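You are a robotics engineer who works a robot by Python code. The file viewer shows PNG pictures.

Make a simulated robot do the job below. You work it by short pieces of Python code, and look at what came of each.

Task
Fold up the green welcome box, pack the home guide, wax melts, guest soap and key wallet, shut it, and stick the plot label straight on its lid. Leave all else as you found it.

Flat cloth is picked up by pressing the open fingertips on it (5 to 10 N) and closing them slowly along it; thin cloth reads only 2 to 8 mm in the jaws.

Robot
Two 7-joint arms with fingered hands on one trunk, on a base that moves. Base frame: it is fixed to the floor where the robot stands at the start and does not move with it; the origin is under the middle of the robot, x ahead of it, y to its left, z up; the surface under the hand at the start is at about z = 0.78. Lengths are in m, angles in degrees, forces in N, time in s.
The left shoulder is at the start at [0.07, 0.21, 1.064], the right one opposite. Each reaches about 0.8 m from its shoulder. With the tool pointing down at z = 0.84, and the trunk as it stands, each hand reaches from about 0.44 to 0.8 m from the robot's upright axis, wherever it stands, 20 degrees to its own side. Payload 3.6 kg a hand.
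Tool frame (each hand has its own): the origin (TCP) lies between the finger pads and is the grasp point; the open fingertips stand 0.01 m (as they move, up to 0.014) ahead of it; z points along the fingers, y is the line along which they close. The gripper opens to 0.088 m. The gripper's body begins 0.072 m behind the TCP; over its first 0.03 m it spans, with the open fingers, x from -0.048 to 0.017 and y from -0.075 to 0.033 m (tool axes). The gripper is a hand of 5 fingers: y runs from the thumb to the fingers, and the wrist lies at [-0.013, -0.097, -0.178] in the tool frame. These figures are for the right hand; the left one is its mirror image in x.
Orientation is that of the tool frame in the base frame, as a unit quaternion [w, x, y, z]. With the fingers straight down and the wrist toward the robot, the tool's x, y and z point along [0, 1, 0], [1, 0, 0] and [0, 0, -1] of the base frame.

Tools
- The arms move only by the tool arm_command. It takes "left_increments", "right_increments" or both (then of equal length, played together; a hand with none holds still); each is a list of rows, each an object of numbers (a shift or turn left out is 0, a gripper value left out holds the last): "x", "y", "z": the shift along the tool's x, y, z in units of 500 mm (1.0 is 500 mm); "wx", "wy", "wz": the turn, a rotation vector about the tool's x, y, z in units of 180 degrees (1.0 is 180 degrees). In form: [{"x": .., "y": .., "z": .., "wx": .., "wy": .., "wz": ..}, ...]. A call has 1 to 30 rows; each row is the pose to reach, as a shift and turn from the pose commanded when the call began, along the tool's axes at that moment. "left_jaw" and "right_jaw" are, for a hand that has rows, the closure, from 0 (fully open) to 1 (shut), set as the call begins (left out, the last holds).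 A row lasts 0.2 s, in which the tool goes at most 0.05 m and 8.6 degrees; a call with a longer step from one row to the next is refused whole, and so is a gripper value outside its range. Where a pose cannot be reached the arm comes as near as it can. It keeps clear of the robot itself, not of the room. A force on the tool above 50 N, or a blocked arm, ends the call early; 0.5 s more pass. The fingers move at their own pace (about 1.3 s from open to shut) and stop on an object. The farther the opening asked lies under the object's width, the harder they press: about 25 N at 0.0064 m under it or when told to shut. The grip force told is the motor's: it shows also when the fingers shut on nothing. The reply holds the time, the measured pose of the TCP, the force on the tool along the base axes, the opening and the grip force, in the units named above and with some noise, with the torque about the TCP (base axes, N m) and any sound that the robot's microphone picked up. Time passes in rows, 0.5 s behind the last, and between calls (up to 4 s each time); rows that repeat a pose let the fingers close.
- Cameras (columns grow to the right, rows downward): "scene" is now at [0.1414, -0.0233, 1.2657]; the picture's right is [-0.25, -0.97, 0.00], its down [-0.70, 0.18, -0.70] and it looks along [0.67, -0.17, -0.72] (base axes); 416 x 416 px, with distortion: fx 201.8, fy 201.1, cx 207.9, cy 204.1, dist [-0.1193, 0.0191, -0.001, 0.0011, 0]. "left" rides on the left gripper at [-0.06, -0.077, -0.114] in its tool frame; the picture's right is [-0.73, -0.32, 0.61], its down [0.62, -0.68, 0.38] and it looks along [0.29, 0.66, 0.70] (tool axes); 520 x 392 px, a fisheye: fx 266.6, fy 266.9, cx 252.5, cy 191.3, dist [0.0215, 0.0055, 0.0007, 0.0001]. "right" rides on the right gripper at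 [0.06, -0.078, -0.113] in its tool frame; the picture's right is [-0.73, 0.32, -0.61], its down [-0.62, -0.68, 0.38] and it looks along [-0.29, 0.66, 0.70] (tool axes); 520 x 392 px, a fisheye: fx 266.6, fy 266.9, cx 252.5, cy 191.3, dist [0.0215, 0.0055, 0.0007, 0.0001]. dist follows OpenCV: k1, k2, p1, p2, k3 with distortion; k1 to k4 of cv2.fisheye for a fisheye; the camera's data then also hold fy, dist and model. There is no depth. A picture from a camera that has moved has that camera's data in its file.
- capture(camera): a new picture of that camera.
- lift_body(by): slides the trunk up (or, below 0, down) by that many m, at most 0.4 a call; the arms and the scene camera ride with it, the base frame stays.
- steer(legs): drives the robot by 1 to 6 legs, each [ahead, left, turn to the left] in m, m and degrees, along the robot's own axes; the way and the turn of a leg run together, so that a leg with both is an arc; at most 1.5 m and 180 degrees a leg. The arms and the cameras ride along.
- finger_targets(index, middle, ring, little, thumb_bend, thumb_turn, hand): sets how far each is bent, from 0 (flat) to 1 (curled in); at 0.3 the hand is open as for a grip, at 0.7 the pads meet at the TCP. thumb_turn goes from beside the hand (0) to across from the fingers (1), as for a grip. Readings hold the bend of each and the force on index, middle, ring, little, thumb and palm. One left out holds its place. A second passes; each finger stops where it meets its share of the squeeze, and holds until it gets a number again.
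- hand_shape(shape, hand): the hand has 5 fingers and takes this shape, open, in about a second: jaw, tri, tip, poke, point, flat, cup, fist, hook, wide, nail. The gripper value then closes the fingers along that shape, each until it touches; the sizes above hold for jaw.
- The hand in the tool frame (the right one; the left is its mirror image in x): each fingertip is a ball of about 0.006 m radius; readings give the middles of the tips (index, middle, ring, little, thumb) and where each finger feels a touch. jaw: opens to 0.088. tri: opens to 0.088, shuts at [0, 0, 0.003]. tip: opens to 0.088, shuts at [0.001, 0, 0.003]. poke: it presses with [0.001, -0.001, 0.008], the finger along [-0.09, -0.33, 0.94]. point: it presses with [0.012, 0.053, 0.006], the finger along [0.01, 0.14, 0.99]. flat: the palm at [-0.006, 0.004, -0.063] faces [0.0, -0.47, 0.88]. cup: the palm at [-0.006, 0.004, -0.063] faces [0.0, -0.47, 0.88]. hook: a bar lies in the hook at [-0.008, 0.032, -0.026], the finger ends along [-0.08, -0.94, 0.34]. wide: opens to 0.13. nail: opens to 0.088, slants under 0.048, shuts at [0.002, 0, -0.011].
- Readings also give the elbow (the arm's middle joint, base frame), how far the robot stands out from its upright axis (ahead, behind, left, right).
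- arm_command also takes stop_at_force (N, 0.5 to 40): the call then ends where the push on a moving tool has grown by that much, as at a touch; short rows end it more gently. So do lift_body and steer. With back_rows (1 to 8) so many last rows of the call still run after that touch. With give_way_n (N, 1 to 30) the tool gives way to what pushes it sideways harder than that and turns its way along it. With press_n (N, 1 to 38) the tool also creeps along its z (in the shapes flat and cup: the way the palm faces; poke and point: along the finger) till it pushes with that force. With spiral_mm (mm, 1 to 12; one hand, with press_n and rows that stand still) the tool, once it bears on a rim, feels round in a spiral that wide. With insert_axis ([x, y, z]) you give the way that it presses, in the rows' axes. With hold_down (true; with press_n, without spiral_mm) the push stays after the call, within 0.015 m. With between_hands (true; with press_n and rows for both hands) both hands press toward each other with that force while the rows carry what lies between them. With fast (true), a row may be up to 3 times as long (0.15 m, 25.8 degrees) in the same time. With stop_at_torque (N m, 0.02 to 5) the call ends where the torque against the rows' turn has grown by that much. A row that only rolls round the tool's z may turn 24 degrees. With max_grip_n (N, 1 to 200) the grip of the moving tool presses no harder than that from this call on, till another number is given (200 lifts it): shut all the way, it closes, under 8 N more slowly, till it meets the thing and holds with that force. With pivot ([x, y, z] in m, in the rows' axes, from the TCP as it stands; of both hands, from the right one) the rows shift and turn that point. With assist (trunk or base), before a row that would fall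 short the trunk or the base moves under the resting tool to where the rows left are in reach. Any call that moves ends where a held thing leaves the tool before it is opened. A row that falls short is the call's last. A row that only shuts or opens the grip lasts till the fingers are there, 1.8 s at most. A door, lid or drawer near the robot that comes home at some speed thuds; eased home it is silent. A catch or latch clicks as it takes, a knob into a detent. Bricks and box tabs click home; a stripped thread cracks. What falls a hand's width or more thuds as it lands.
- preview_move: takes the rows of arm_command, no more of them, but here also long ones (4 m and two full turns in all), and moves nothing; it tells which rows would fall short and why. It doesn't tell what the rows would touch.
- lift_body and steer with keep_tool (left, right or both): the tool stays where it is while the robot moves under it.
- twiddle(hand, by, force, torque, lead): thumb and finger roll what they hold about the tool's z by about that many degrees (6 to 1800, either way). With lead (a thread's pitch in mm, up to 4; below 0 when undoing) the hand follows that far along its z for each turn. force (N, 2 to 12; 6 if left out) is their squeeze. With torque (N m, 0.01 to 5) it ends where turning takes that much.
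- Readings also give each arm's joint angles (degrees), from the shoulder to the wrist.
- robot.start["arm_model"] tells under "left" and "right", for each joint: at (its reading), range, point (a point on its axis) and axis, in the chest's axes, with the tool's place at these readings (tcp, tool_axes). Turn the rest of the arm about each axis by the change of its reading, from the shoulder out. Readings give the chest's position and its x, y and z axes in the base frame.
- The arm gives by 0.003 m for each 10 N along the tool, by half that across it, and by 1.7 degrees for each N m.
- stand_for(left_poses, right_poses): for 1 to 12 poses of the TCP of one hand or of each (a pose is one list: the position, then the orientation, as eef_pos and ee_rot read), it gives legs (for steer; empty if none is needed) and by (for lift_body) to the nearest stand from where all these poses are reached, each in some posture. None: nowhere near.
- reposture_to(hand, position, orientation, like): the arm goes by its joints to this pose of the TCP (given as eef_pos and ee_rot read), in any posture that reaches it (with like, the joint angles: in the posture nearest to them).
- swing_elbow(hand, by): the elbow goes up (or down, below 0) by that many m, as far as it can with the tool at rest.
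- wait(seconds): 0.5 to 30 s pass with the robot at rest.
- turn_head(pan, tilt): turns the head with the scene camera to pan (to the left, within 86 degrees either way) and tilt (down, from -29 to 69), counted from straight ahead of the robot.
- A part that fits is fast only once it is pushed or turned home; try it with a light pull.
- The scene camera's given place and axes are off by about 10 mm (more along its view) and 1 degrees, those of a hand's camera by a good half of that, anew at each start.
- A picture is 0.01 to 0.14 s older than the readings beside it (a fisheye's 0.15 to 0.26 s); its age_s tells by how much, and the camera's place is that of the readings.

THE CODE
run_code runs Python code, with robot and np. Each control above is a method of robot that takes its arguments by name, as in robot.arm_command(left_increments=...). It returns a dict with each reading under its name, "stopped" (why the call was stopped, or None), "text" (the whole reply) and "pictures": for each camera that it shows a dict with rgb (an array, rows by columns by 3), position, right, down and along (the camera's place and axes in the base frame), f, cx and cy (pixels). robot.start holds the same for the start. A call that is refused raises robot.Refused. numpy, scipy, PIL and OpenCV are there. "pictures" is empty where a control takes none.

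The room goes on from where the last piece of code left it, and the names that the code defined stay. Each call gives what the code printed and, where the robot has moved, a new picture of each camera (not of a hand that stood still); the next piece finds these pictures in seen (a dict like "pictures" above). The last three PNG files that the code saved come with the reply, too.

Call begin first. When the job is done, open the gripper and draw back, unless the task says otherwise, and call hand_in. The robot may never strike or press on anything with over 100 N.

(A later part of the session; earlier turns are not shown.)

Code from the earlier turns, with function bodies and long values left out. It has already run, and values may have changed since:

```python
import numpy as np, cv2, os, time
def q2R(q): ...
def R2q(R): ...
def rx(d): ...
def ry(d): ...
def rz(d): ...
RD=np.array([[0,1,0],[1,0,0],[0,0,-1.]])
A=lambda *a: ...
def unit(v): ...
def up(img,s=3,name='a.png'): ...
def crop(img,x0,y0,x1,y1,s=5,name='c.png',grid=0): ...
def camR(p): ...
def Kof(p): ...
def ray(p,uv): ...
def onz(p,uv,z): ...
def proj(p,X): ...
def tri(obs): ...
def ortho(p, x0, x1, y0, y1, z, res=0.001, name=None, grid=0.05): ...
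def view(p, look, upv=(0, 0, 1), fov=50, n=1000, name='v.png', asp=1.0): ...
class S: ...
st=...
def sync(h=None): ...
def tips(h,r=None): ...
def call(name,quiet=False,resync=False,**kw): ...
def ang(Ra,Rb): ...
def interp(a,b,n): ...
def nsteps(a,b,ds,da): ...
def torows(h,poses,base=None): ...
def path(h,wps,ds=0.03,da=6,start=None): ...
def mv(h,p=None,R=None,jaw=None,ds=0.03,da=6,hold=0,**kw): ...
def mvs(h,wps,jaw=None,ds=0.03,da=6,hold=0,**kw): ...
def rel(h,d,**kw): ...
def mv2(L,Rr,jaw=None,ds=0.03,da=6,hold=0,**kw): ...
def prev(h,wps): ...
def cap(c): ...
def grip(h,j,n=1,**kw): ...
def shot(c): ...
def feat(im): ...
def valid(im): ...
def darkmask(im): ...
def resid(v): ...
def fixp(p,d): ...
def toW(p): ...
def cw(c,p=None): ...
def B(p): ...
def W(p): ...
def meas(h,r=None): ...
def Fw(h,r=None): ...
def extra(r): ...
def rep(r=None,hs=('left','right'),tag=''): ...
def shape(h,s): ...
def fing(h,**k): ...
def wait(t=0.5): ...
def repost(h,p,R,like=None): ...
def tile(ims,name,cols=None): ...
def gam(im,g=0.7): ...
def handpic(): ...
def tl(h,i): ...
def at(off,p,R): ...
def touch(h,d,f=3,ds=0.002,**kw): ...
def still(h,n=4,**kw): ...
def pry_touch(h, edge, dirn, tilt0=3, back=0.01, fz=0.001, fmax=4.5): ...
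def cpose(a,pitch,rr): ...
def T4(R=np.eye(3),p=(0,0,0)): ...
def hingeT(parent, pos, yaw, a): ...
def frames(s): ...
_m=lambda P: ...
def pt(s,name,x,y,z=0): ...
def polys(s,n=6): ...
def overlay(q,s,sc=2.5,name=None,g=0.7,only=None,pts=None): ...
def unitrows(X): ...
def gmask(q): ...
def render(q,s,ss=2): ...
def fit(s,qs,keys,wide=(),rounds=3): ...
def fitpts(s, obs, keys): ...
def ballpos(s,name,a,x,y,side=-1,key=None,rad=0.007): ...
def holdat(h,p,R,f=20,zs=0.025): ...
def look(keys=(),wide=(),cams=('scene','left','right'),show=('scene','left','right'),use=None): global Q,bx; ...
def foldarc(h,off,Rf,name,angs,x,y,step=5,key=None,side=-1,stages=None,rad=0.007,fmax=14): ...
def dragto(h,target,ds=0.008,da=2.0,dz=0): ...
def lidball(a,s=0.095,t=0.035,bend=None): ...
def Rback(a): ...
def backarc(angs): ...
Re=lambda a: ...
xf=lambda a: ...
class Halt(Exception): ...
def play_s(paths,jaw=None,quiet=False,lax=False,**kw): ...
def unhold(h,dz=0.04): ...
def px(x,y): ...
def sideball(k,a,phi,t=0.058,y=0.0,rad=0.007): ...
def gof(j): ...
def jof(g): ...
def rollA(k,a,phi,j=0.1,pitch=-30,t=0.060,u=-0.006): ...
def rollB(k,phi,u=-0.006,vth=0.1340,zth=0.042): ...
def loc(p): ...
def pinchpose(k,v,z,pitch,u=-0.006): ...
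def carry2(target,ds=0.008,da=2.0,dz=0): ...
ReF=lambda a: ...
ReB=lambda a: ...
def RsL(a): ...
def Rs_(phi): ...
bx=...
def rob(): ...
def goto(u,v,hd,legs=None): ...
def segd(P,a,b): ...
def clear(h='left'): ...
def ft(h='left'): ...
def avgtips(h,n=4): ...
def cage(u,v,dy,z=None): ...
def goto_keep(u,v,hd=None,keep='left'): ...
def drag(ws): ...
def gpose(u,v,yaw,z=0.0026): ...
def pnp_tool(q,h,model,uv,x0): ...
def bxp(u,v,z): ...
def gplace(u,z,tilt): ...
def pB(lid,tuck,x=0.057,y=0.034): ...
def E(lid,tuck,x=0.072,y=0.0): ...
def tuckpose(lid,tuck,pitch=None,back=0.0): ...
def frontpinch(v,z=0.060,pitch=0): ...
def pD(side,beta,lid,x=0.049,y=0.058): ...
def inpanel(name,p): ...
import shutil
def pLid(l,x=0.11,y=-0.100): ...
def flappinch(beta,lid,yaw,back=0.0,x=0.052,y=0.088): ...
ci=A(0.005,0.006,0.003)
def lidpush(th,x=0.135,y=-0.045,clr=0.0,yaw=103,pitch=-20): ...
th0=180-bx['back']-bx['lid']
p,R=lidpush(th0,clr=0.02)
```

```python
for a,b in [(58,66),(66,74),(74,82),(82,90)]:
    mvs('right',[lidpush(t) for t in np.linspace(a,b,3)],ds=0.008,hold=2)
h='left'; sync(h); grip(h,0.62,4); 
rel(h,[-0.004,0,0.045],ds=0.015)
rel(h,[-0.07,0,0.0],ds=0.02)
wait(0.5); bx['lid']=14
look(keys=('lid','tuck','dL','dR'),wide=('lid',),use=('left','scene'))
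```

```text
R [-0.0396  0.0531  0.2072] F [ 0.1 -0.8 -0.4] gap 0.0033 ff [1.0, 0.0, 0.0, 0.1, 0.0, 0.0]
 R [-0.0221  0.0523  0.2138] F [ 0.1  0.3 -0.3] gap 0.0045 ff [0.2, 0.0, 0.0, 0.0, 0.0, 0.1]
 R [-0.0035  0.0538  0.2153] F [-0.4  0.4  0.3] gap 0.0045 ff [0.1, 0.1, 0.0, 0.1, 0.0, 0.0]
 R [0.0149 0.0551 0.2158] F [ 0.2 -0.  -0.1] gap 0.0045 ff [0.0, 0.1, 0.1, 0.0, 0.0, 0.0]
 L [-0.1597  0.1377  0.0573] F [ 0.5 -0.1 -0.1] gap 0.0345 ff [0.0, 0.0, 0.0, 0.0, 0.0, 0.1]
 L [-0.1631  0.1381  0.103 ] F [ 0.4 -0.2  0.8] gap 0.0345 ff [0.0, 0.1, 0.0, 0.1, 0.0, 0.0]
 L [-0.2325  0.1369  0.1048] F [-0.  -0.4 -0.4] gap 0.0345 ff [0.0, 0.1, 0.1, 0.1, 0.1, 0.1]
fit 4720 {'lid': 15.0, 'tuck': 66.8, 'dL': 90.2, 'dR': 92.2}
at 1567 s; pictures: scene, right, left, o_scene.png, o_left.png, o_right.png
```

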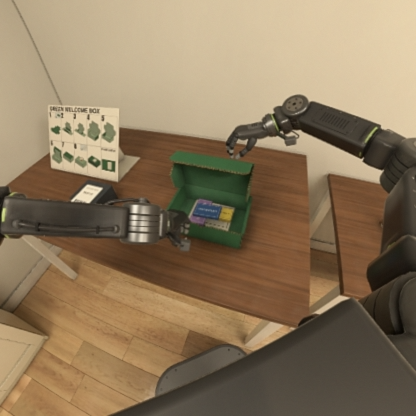

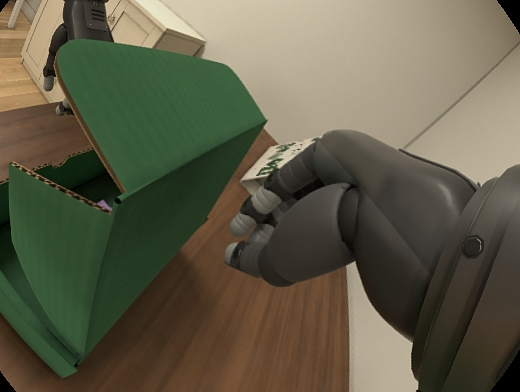

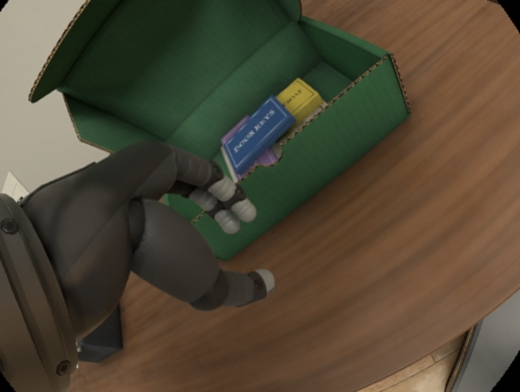

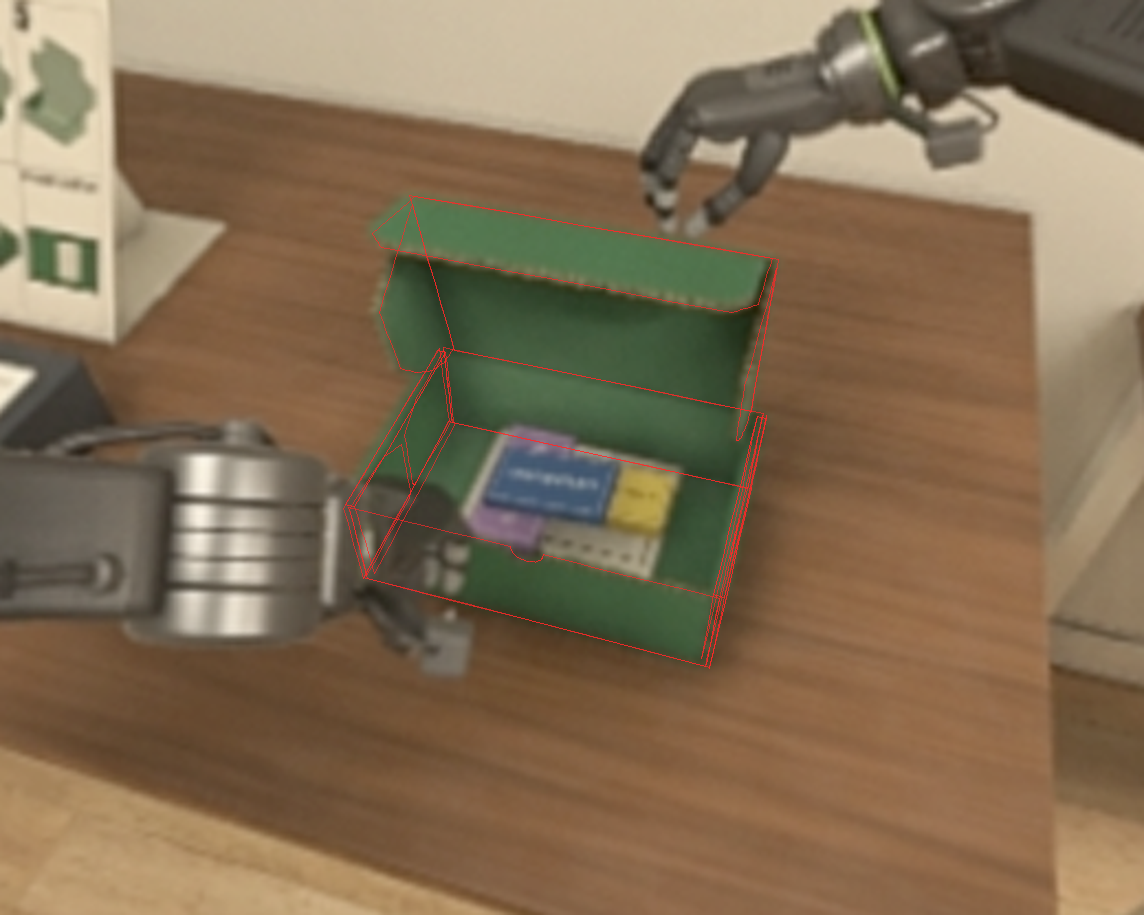

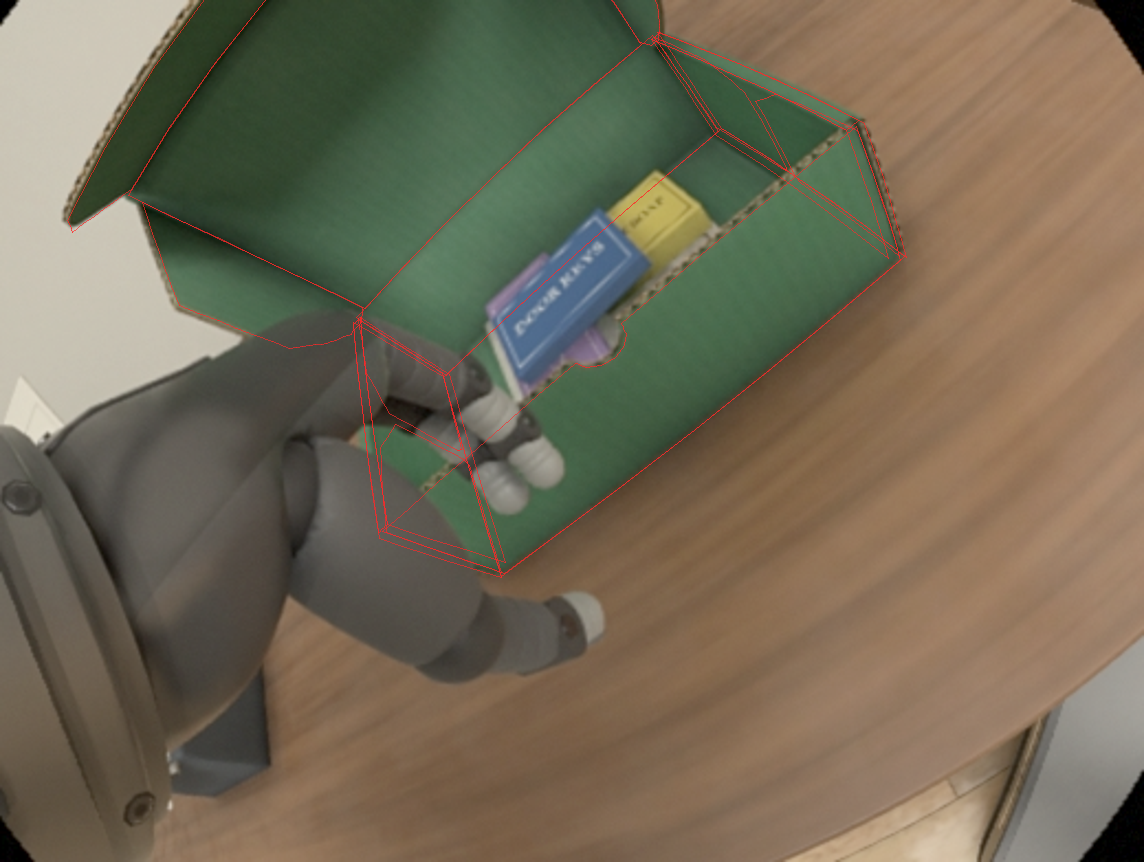

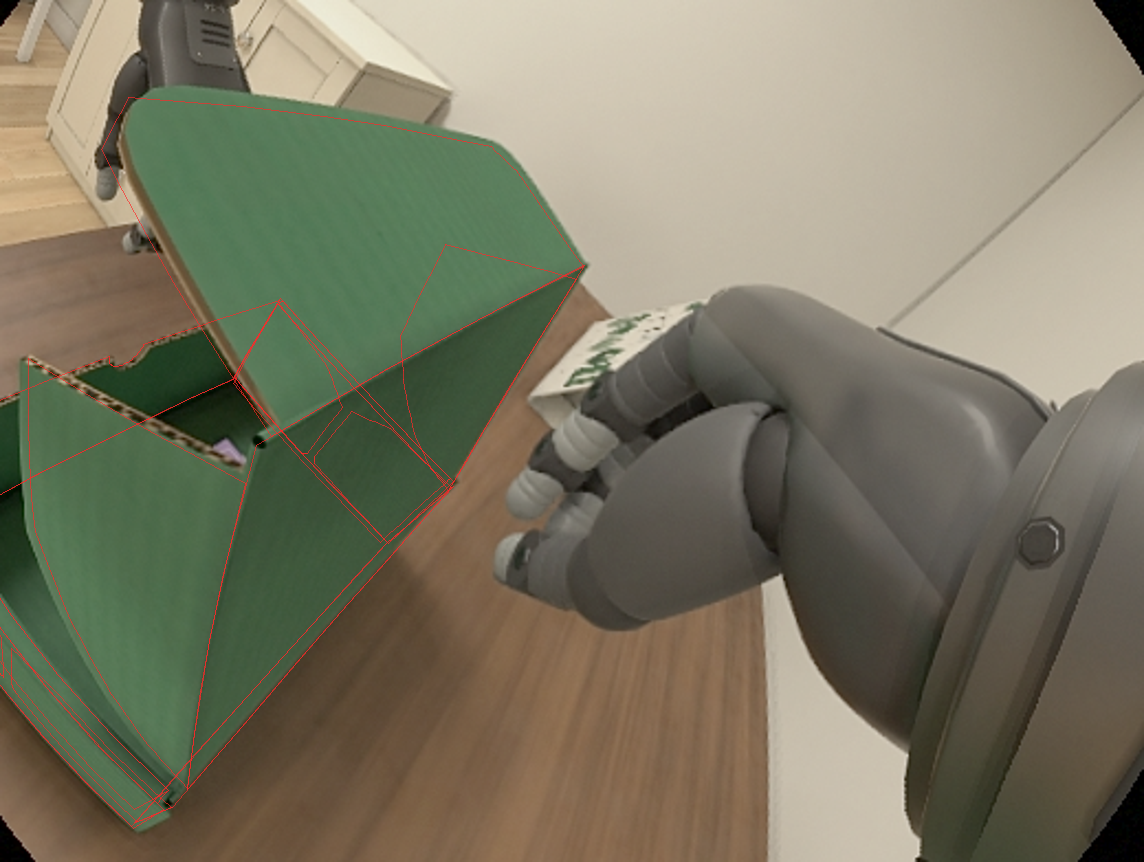

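```python
mv('left',A(-0.25,0.275,0.12),RD,jaw=0.95,hold=3); clear('left')
wait(0.5); q=cw('left'); up(gam(q['rgb']),2.2,'raw_left.png'); overlay(q,bx,2.2,name='o_left.png')
v=view(q,bxp(0,0.12,0.08),fov=50,n=900,name=None); up(gam(v['rgb']),1,'z_left.png')
```

```text
L [-0.2511  0.2749  0.1228] F [-0.7  1.2  0.3] gap 0.0048 ff [0.0, 0.0, 0.1, 0.0, 0.1, 0.1]
elbow [-0.5872  0.4048  0.4277] wrist [-0.3483  0.2882  0.3006] fore-sheet 0.518 fore-box 0.265 cam-box 0.226
at 1569 s; pictures: scene, left, raw_left.png, o_left.png, z_left.png
```

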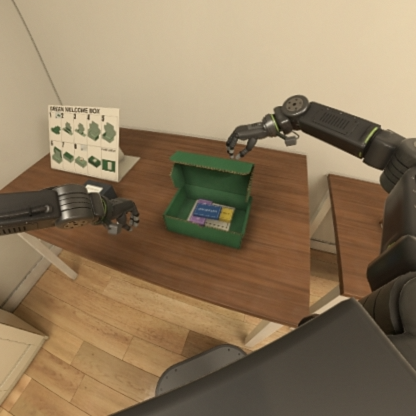

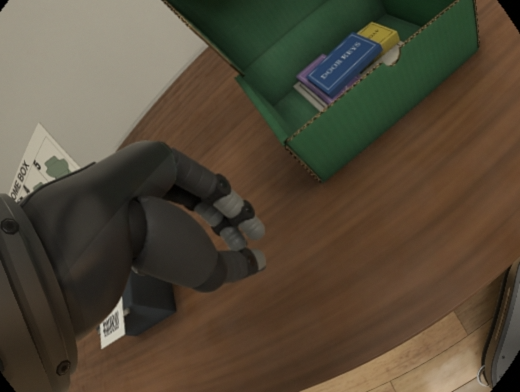

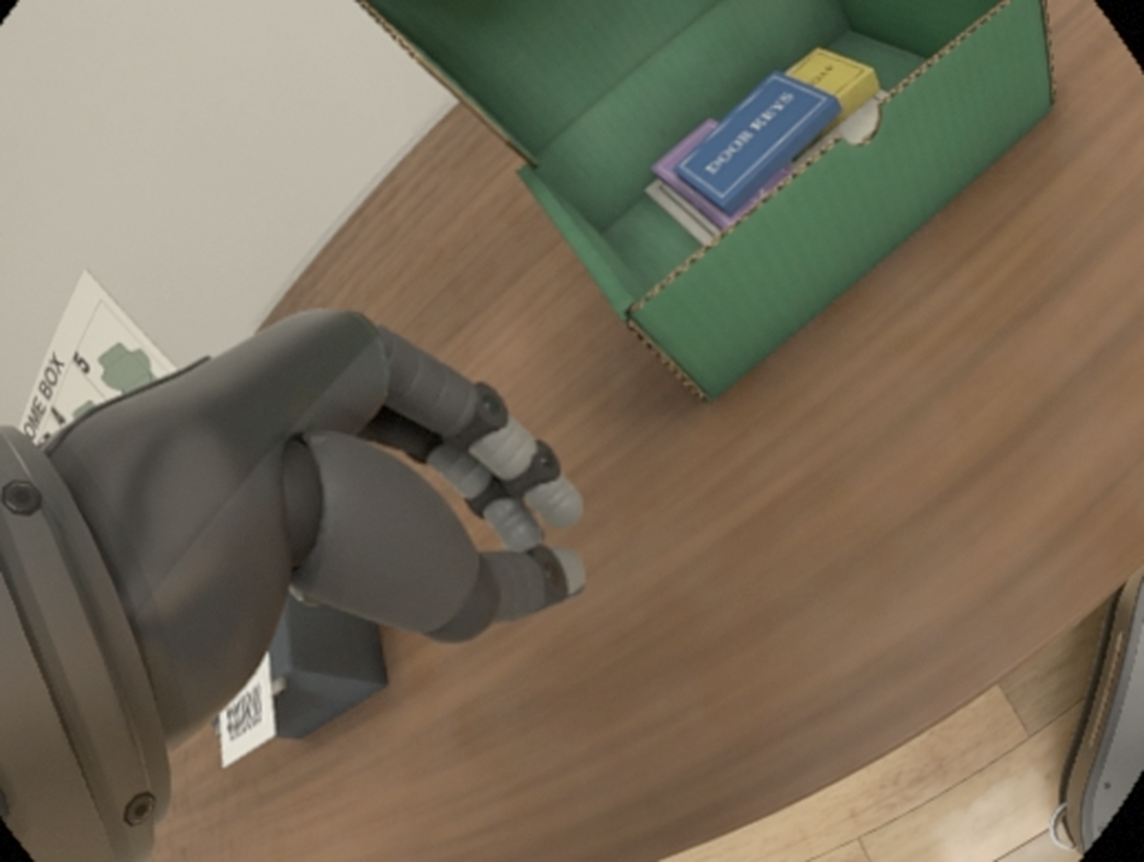

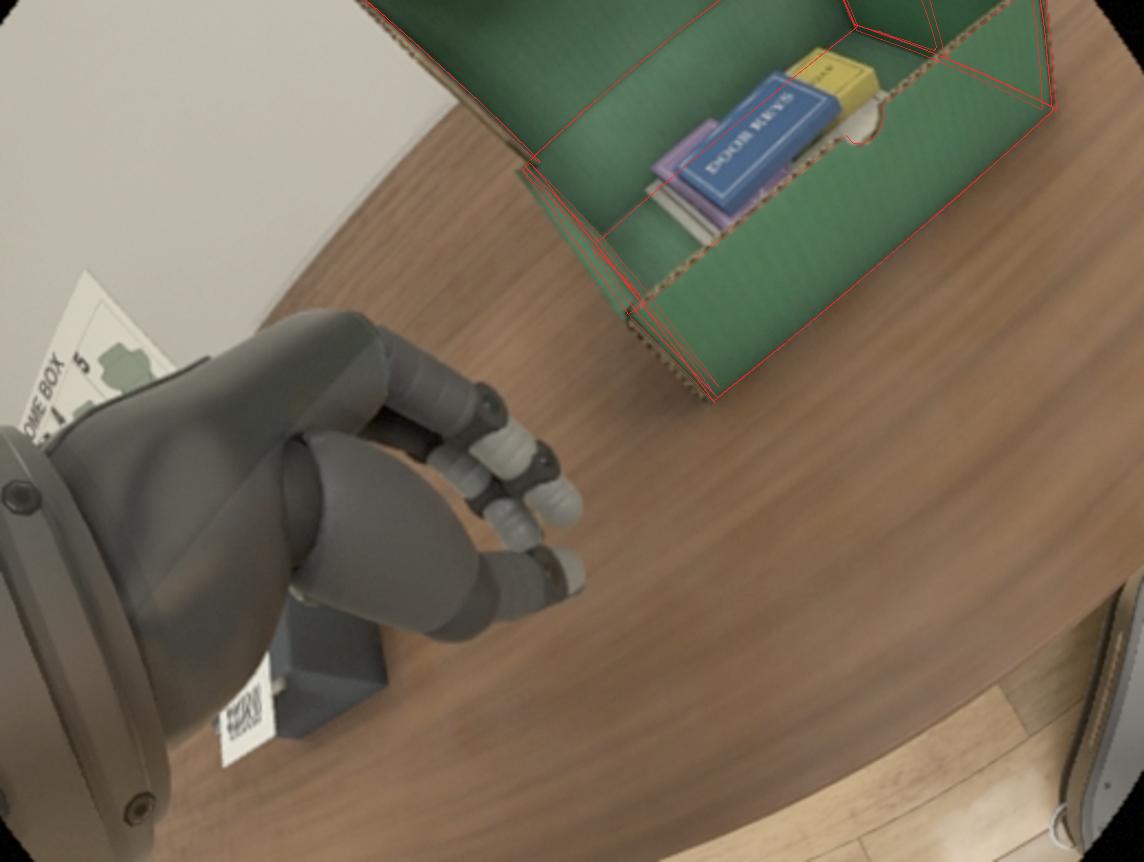

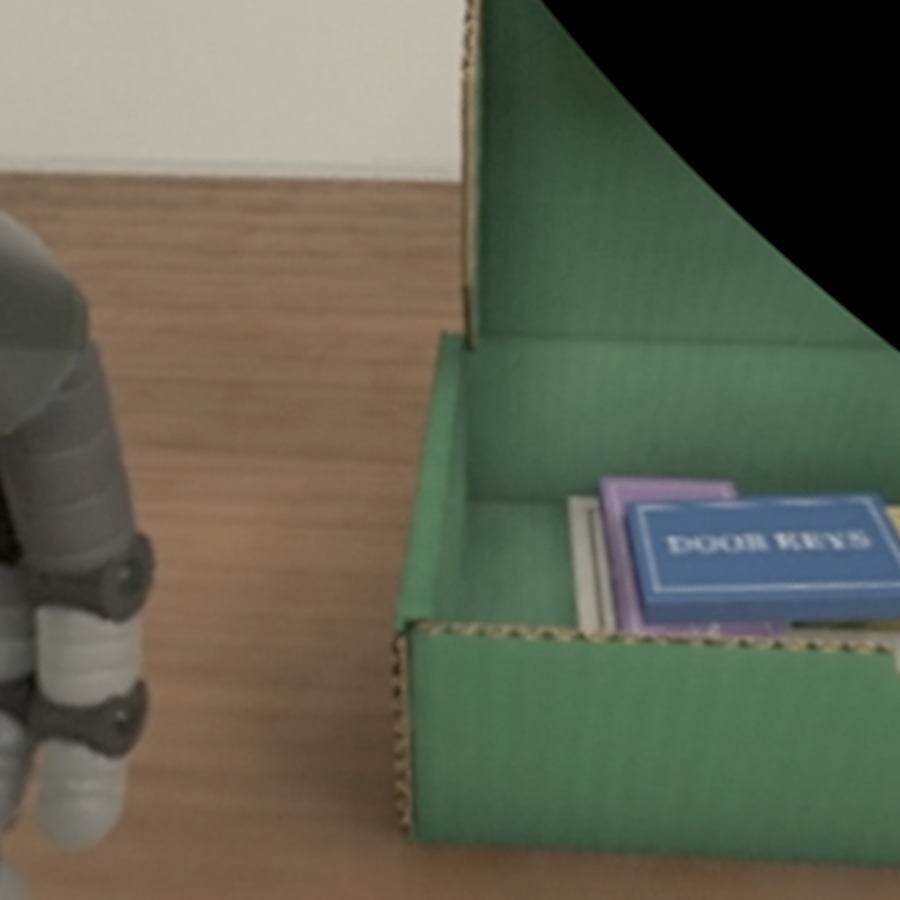

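```python
Rs=rz(bx['yaw'])@ry(-45)@RD
shape('left','jaw'); grip('left',0.95,4)
cl=A(-0.005,0.008,0.003)
p,R=at(cl,bxp(-0.081-0.0015-0.006-0.0015,-0.035,0.042),Rs)
print(prev('left',[(p+A(-0.04,0,0.01),R),(p,R)]))
mv('left',p+A(-0.04,0,0.015),R); mv('left',p,R,ds=0.01,hold=2); clear('left'); print(loc(tips('left')))
mvs('right',[lidpush(t) for t in np.linspace(90,60,7)],ds=0.008,hold=2)
for a,b in [(60,55),(55,50),(50,45)]:
    mvs('right',[lidpush(t) for t in np.linspace(a,b,3)],ds=0.006,hold=3)
    print(b,'L',Fw('left').round(1),st.r['left_finger forces'])
bx['lid']=180-bx['back']-45; bx['tuck']=65
wait(0.5); look()
```

```text
L [-0.2511  0.2748  0.1227] F [-0.6  0.8 -0.2] gap 0.0045 ff [0.1, 0.0, 0.0, 0.1, 0.0, 0.1]
every row is in reach
 L [-0.2189  0.0734  0.0561] F [0.7 0.2 0.2] gap 0.0044 ff [0.1, 0.0, 0.0, 0.0, 0.0, 0.0]
 L [-0.178   0.0743  0.0402] F [-1.5 -0.6  1. ] gap 0.004 ff [0.0, 1.3, 0.1, 0.0, 0.1, 0.0]
elbow [-0.5311  0.3132  0.1926] wrist [-0.3722  0.0863  0.0986] fore-sheet 0.590 fore-box 0.213 cam-box 0.153
[[-0.0896 -0.0342  0.0439]
 [-0.0899 -0.0197  0.0442]
 [-0.0927 -0.0065  0.0455]
 [-0.0968  0.0063  0.0553]
 [-0.1018 -0.0293  0.032 ]]
 R [-0.0516  0.0523  0.2016] F [ 1.8 -0.6 -0.4] gap 0.0041 ff [1.6, 0.0, 0.1, 0.0, 0.1, 0.0]
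 R [-0.0615  0.0526  0.196 ] F [ 2.5 -1.   0.8] gap 0.0041 ff [1.7, 0.0, 0.0, 0.0, 0.0, 0.1]
55 L [-0.8  0.4 -0.5] [0.0, 0.4, 0.1, 0.0, 0.0, 0.0]
 R [-0.0724  0.054   0.1898] F [1.4 0.2 1. ] gap 0.0046 ff [1.9, 0.1, 0.1, 0.0, 0.0, 0.0]
50 L [-1.3 -0.6  0.4] [0.0, 1.0, 0.1, 0.0, 0.0, 0.0]
 R [-0.0807  0.053   0.1825] F [1.5 0.4 0.6] gap 0.0041 ff [1.9, 0.1, 0.1, 0.0, 0.0, 0.1]
45 L [-0.9  0.8  1.1] [0.1, 0.8, 0.0, 0.0, 0.1, 0.0]
at 1584 s; pictures: scene, right, left, o_scene.png, o_left.png, o_right.png
```

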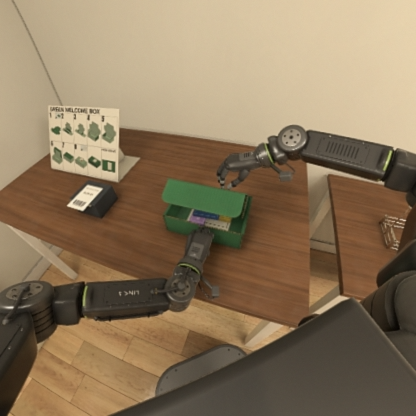

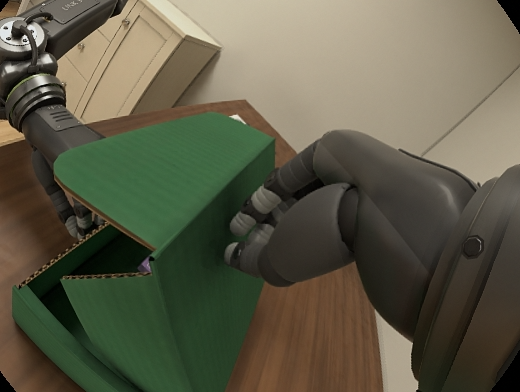

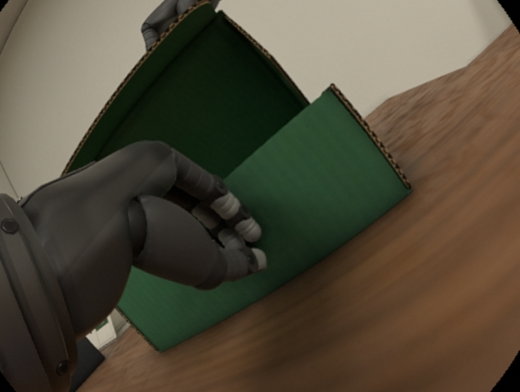

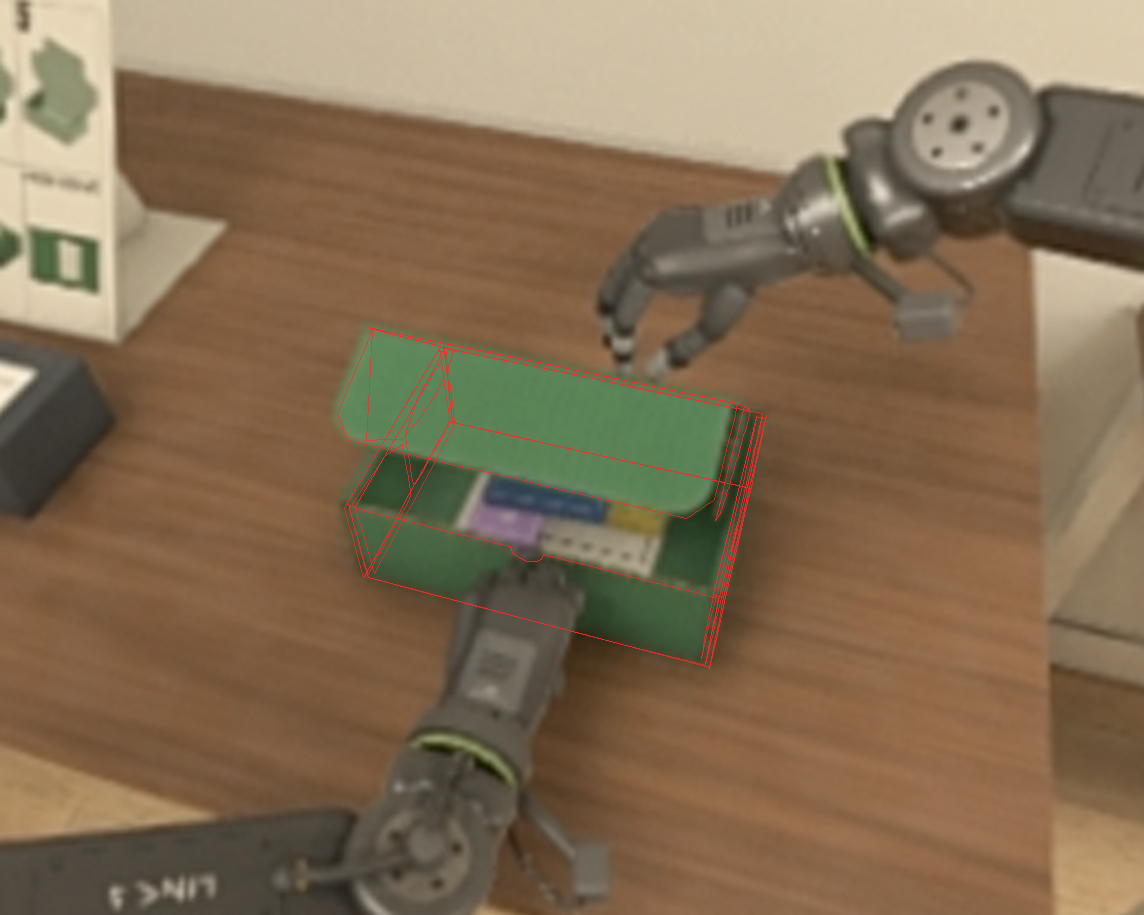

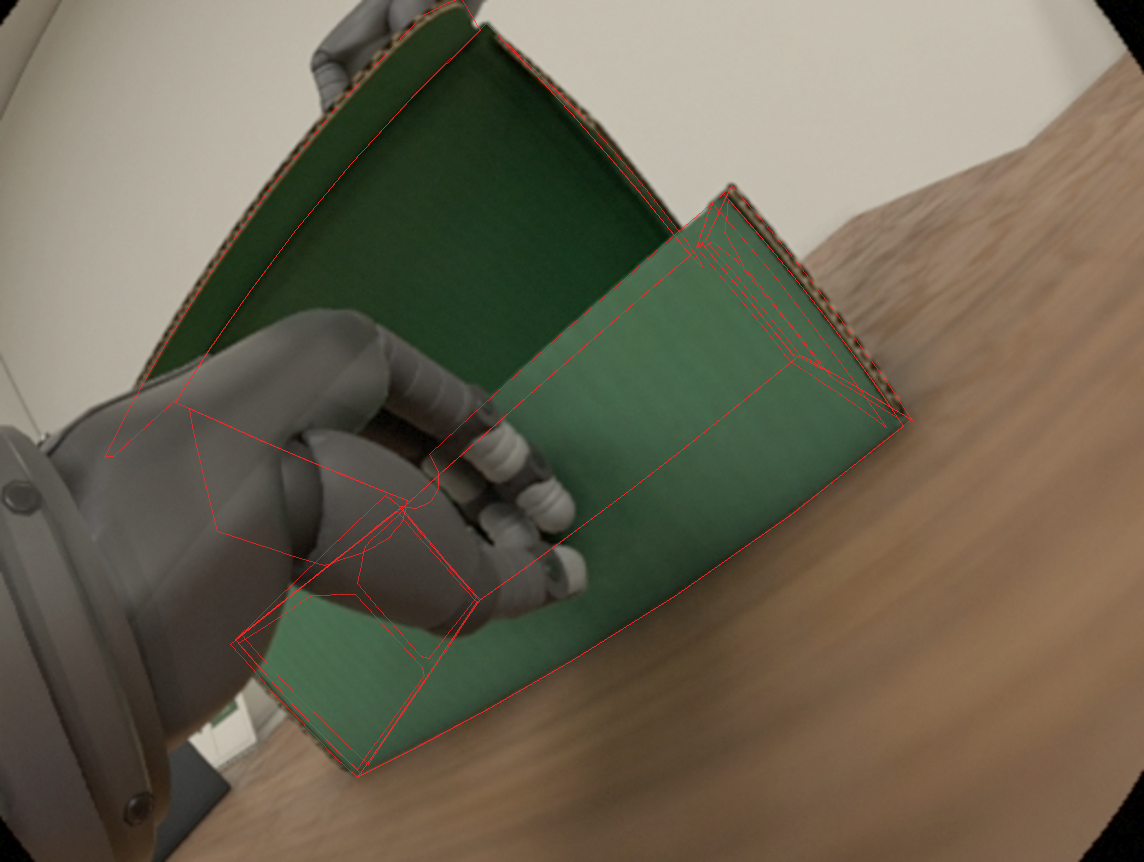

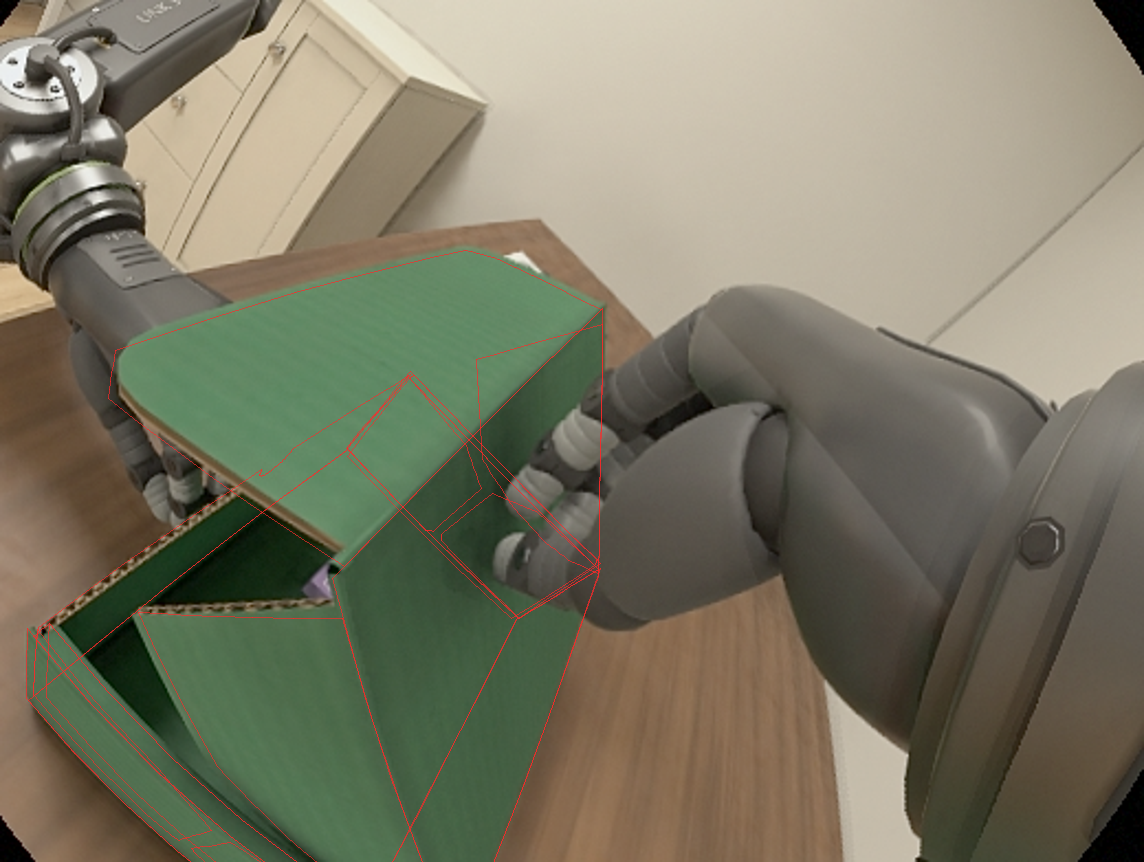

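```python
for a,b in [(45,40),(40,36)]:
    mvs('right',[lidpush(t) for t in np.linspace(a,b,3)],ds=0.006,hold=3)
    print(b,'L',Fw('left').round(1),st.r['left_finger forces'])
bx['lid']=180-bx['back']-36
wait(0.5); look(show=('right',)); shutil.copy('o_right.png','o_right36.png')
for a,b in [(36,42),(42,48),(48,54),(54,64)]:
    mvs('right',[lidpush(t) for t in np.linspace(a,b,3)],ds=0.008,hold=2)
rel('left',[-0.05,0,0.02]); mv('left',bxp(-0.17,-0.03,0.17),rz(bx['yaw'])@ry(-10)@RD)
bx['lid']=180-bx['back']-54
wait(0.5); look(keys=('lid','tuck','u','v','yaw'),use=('left','right'),show=('left','right'))
```

```text
R [-0.0904  0.0532  0.1731] F [ 0.2 -0.3  1.5] gap 0.0043 ff [1.7, 0.1, 0.1, 0.0, 0.0, 0.0]
40 L [-1.2 -0.9  0.2] [0.0, 1.0, 0.1, 0.0, 0.0, 0.0]
 R [-0.0954  0.0548  0.1665] F [1.  0.2 1.3] gap 0.0051 ff [0.5, 0.0, 0.0, 0.0, 1.0, 0.0]
36 L [-1.2 -0.4 -0.3] [0.0, 0.7, 0.0, 0.1, 0.0, 0.0]
 R [-0.086   0.0544  0.1759] F [0.2 0.7 1.3] gap 0.0035 ff [0.7, 0.1, 0.1, 0.0, 0.0, 0.1]
 R [-0.0764  0.0542  0.1859] F [ 0.1 -0.5  0.6] gap 0.0037 ff [0.3, 0.0, 0.0, 0.1, 0.0, 0.0]
 R [-0.0639  0.0536  0.1935] F [-0.2  0.5 -0.3] gap 0.0037 ff [0.1, 0.1, 0.1, 0.1, 0.0, 0.1]
 R [-0.0435  0.0538  0.2045] F [0.8 0.1 0.2] gap 0.0037 ff [0.0, 0.0, 0.0, 0.0, 0.0, 0.1]
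 L [-0.227   0.0715  0.0599] F [-0.4  0.1  0.3] gap 0.0039 ff [0.1, 0.0, 0.0, 0.0, 0.1, 0.1]
 L [-0.25    0.075   0.1725] F [0.  0.5 0.7] gap 0.0039 ff [0.0, 0.1, 0.0, 0.0, 0.1, 0.1]
fit 5449 {'lid': 38.0, 'tuck': 64.5, 'u': -0.0803, 'v': 0.1042, 'yaw': 0.1}
at 1597 s; pictures: scene, right, left, o_right36.png, o_left.png, o_right.png
```

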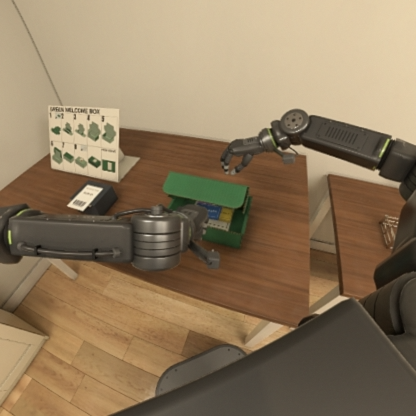

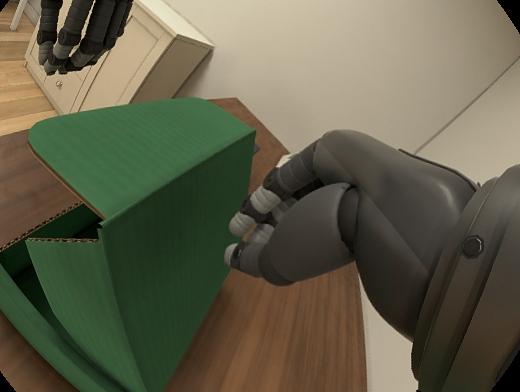

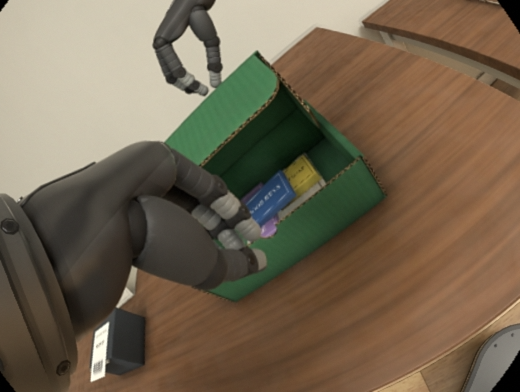

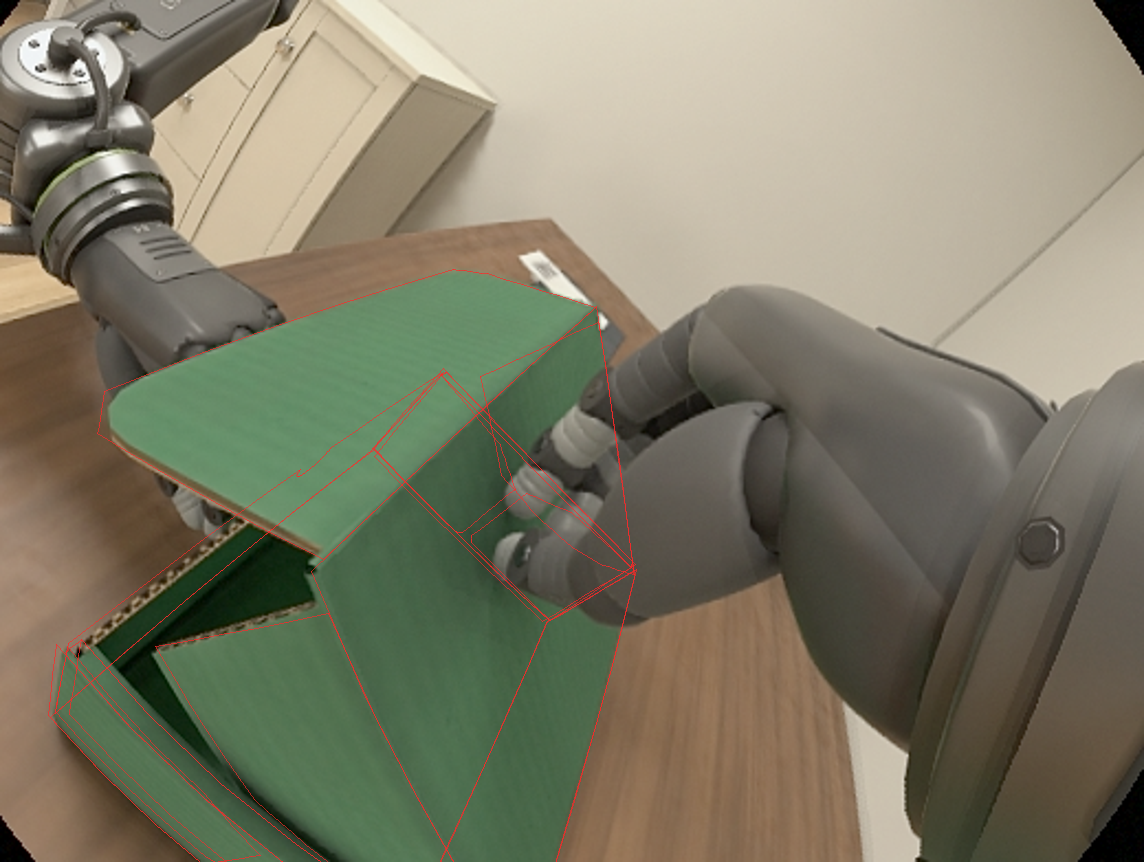

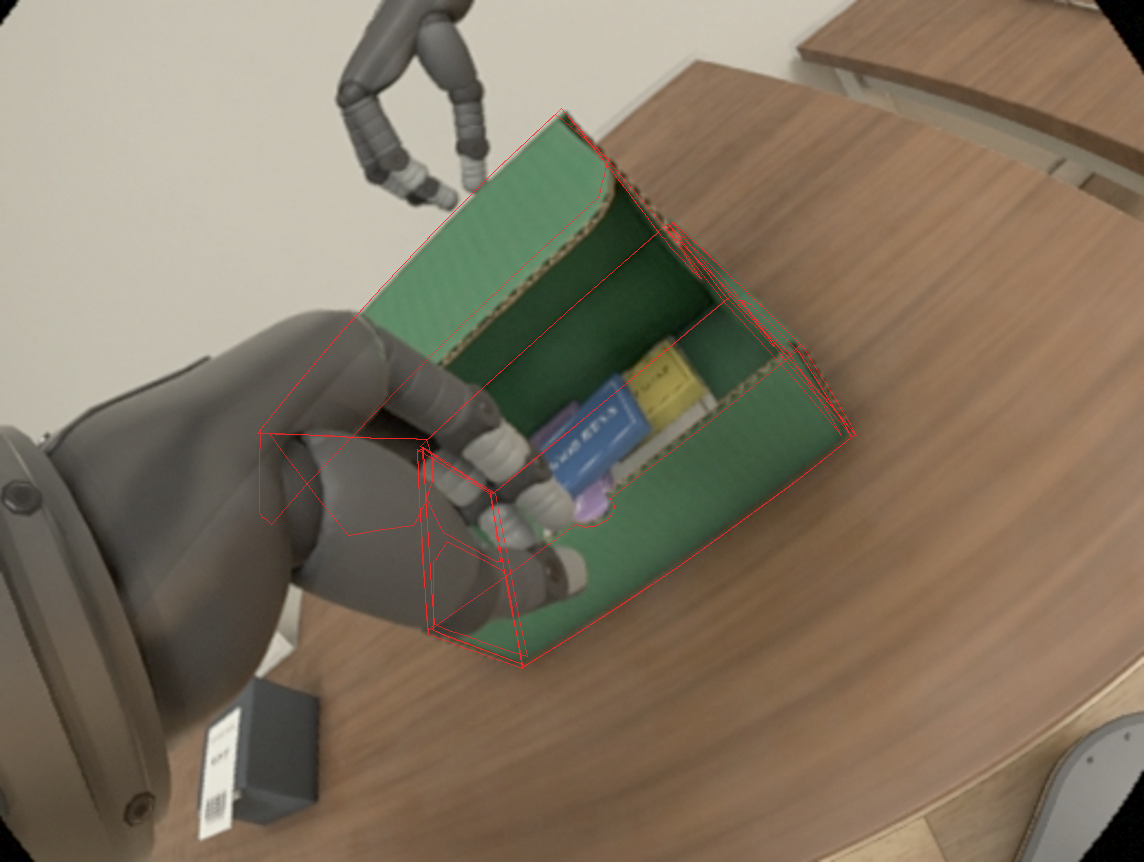

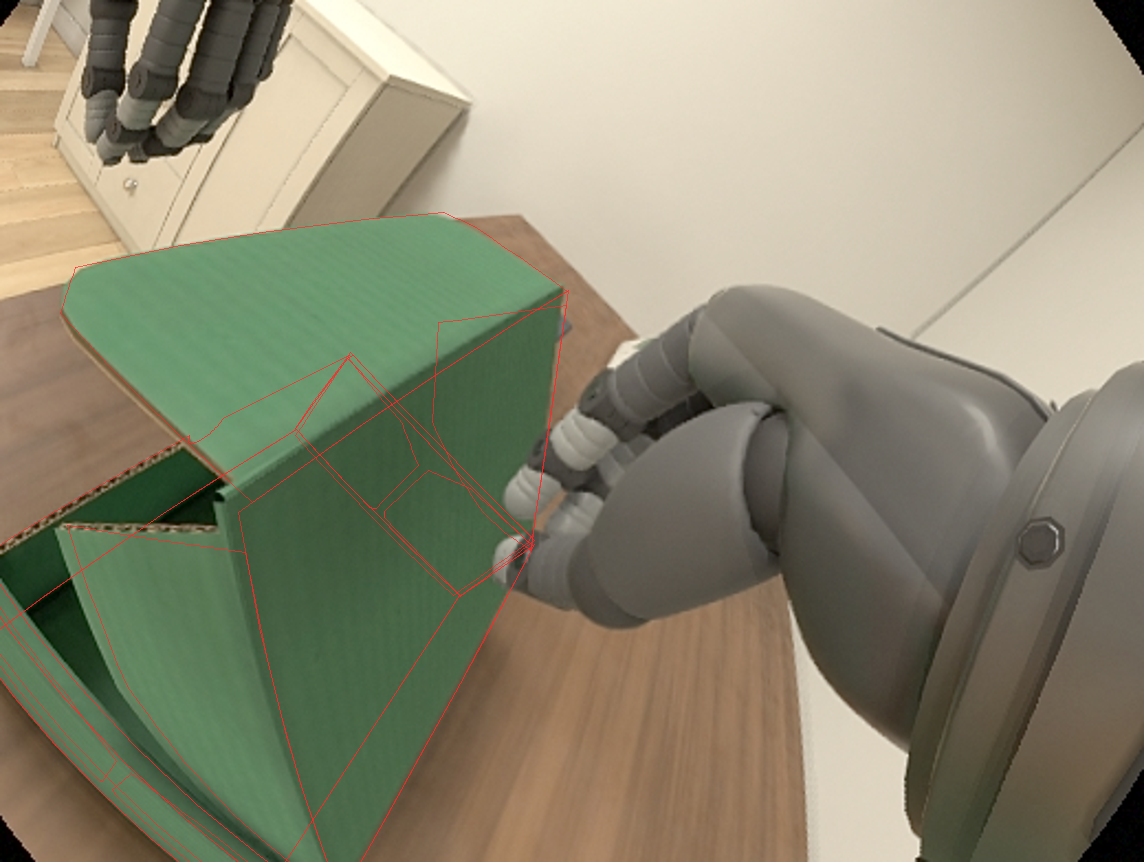

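```python
bx['lid']=40; bx['tuck']=66
Rb=rz(bx['yaw']+103)@ry(-25)@RD
def backstop(clr=0.0,x=0.068,y=-0.030): return at(ci,pt(bx,'back',x,y,-(0.0075+clr)),Rb)
p,R=backstop(0.03)
print(prev('right',[(p+A(0,-0.01,0.13),R),(p,R),backstop()]))
mv('right',p+A(0,-0.01,0.13),R); mv('right',p,R,ds=0.02,hold=1); clear('right')
mv('right',*backstop(0.004),ds=0.008,hold=3); print(loc(tips('right')),st.r['right_joint angles'])
wait(0.5); look()
```

```text
every row is in reach
 R [0.0463 0.0587 0.1982] F [-0.1  0.4  0.7] gap 0.0037 ff [0.1, 0.0, 0.0, 0.0, 0.0, 0.0]
 R [0.0459 0.0696 0.0701] F [-0.3  1.3  0.2] gap 0.0037 ff [0.0, 0.0, 0.1, 0.0, 0.0, 0.0]
elbow [-0.1454 -0.239   0.2652] wrist [ 0.097  -0.0861  0.1902] fore-sheet 0.631 fore-box 0.156 cam-box 0.069
 R [0.0207 0.069  0.0683] F [ 0.9  0.4 -0.6] gap 0.0037 ff [0.0, 0.0, 0.1, 0.0, 0.0, 0.1]
[[ 0.0939 -0.0285  0.0688]
 [ 0.1069 -0.0252  0.0687]
 [ 0.1214 -0.0232  0.0716]
 [ 0.1349 -0.0228  0.0818]
 [ 0.1022 -0.0421  0.0611]] [56.5, 54.8, -67.8, 62.7, 141.1, -55.1, -87.6]
at 1603 s; pictures: scene, right, o_scene.png, o_left.png, o_right.png
```

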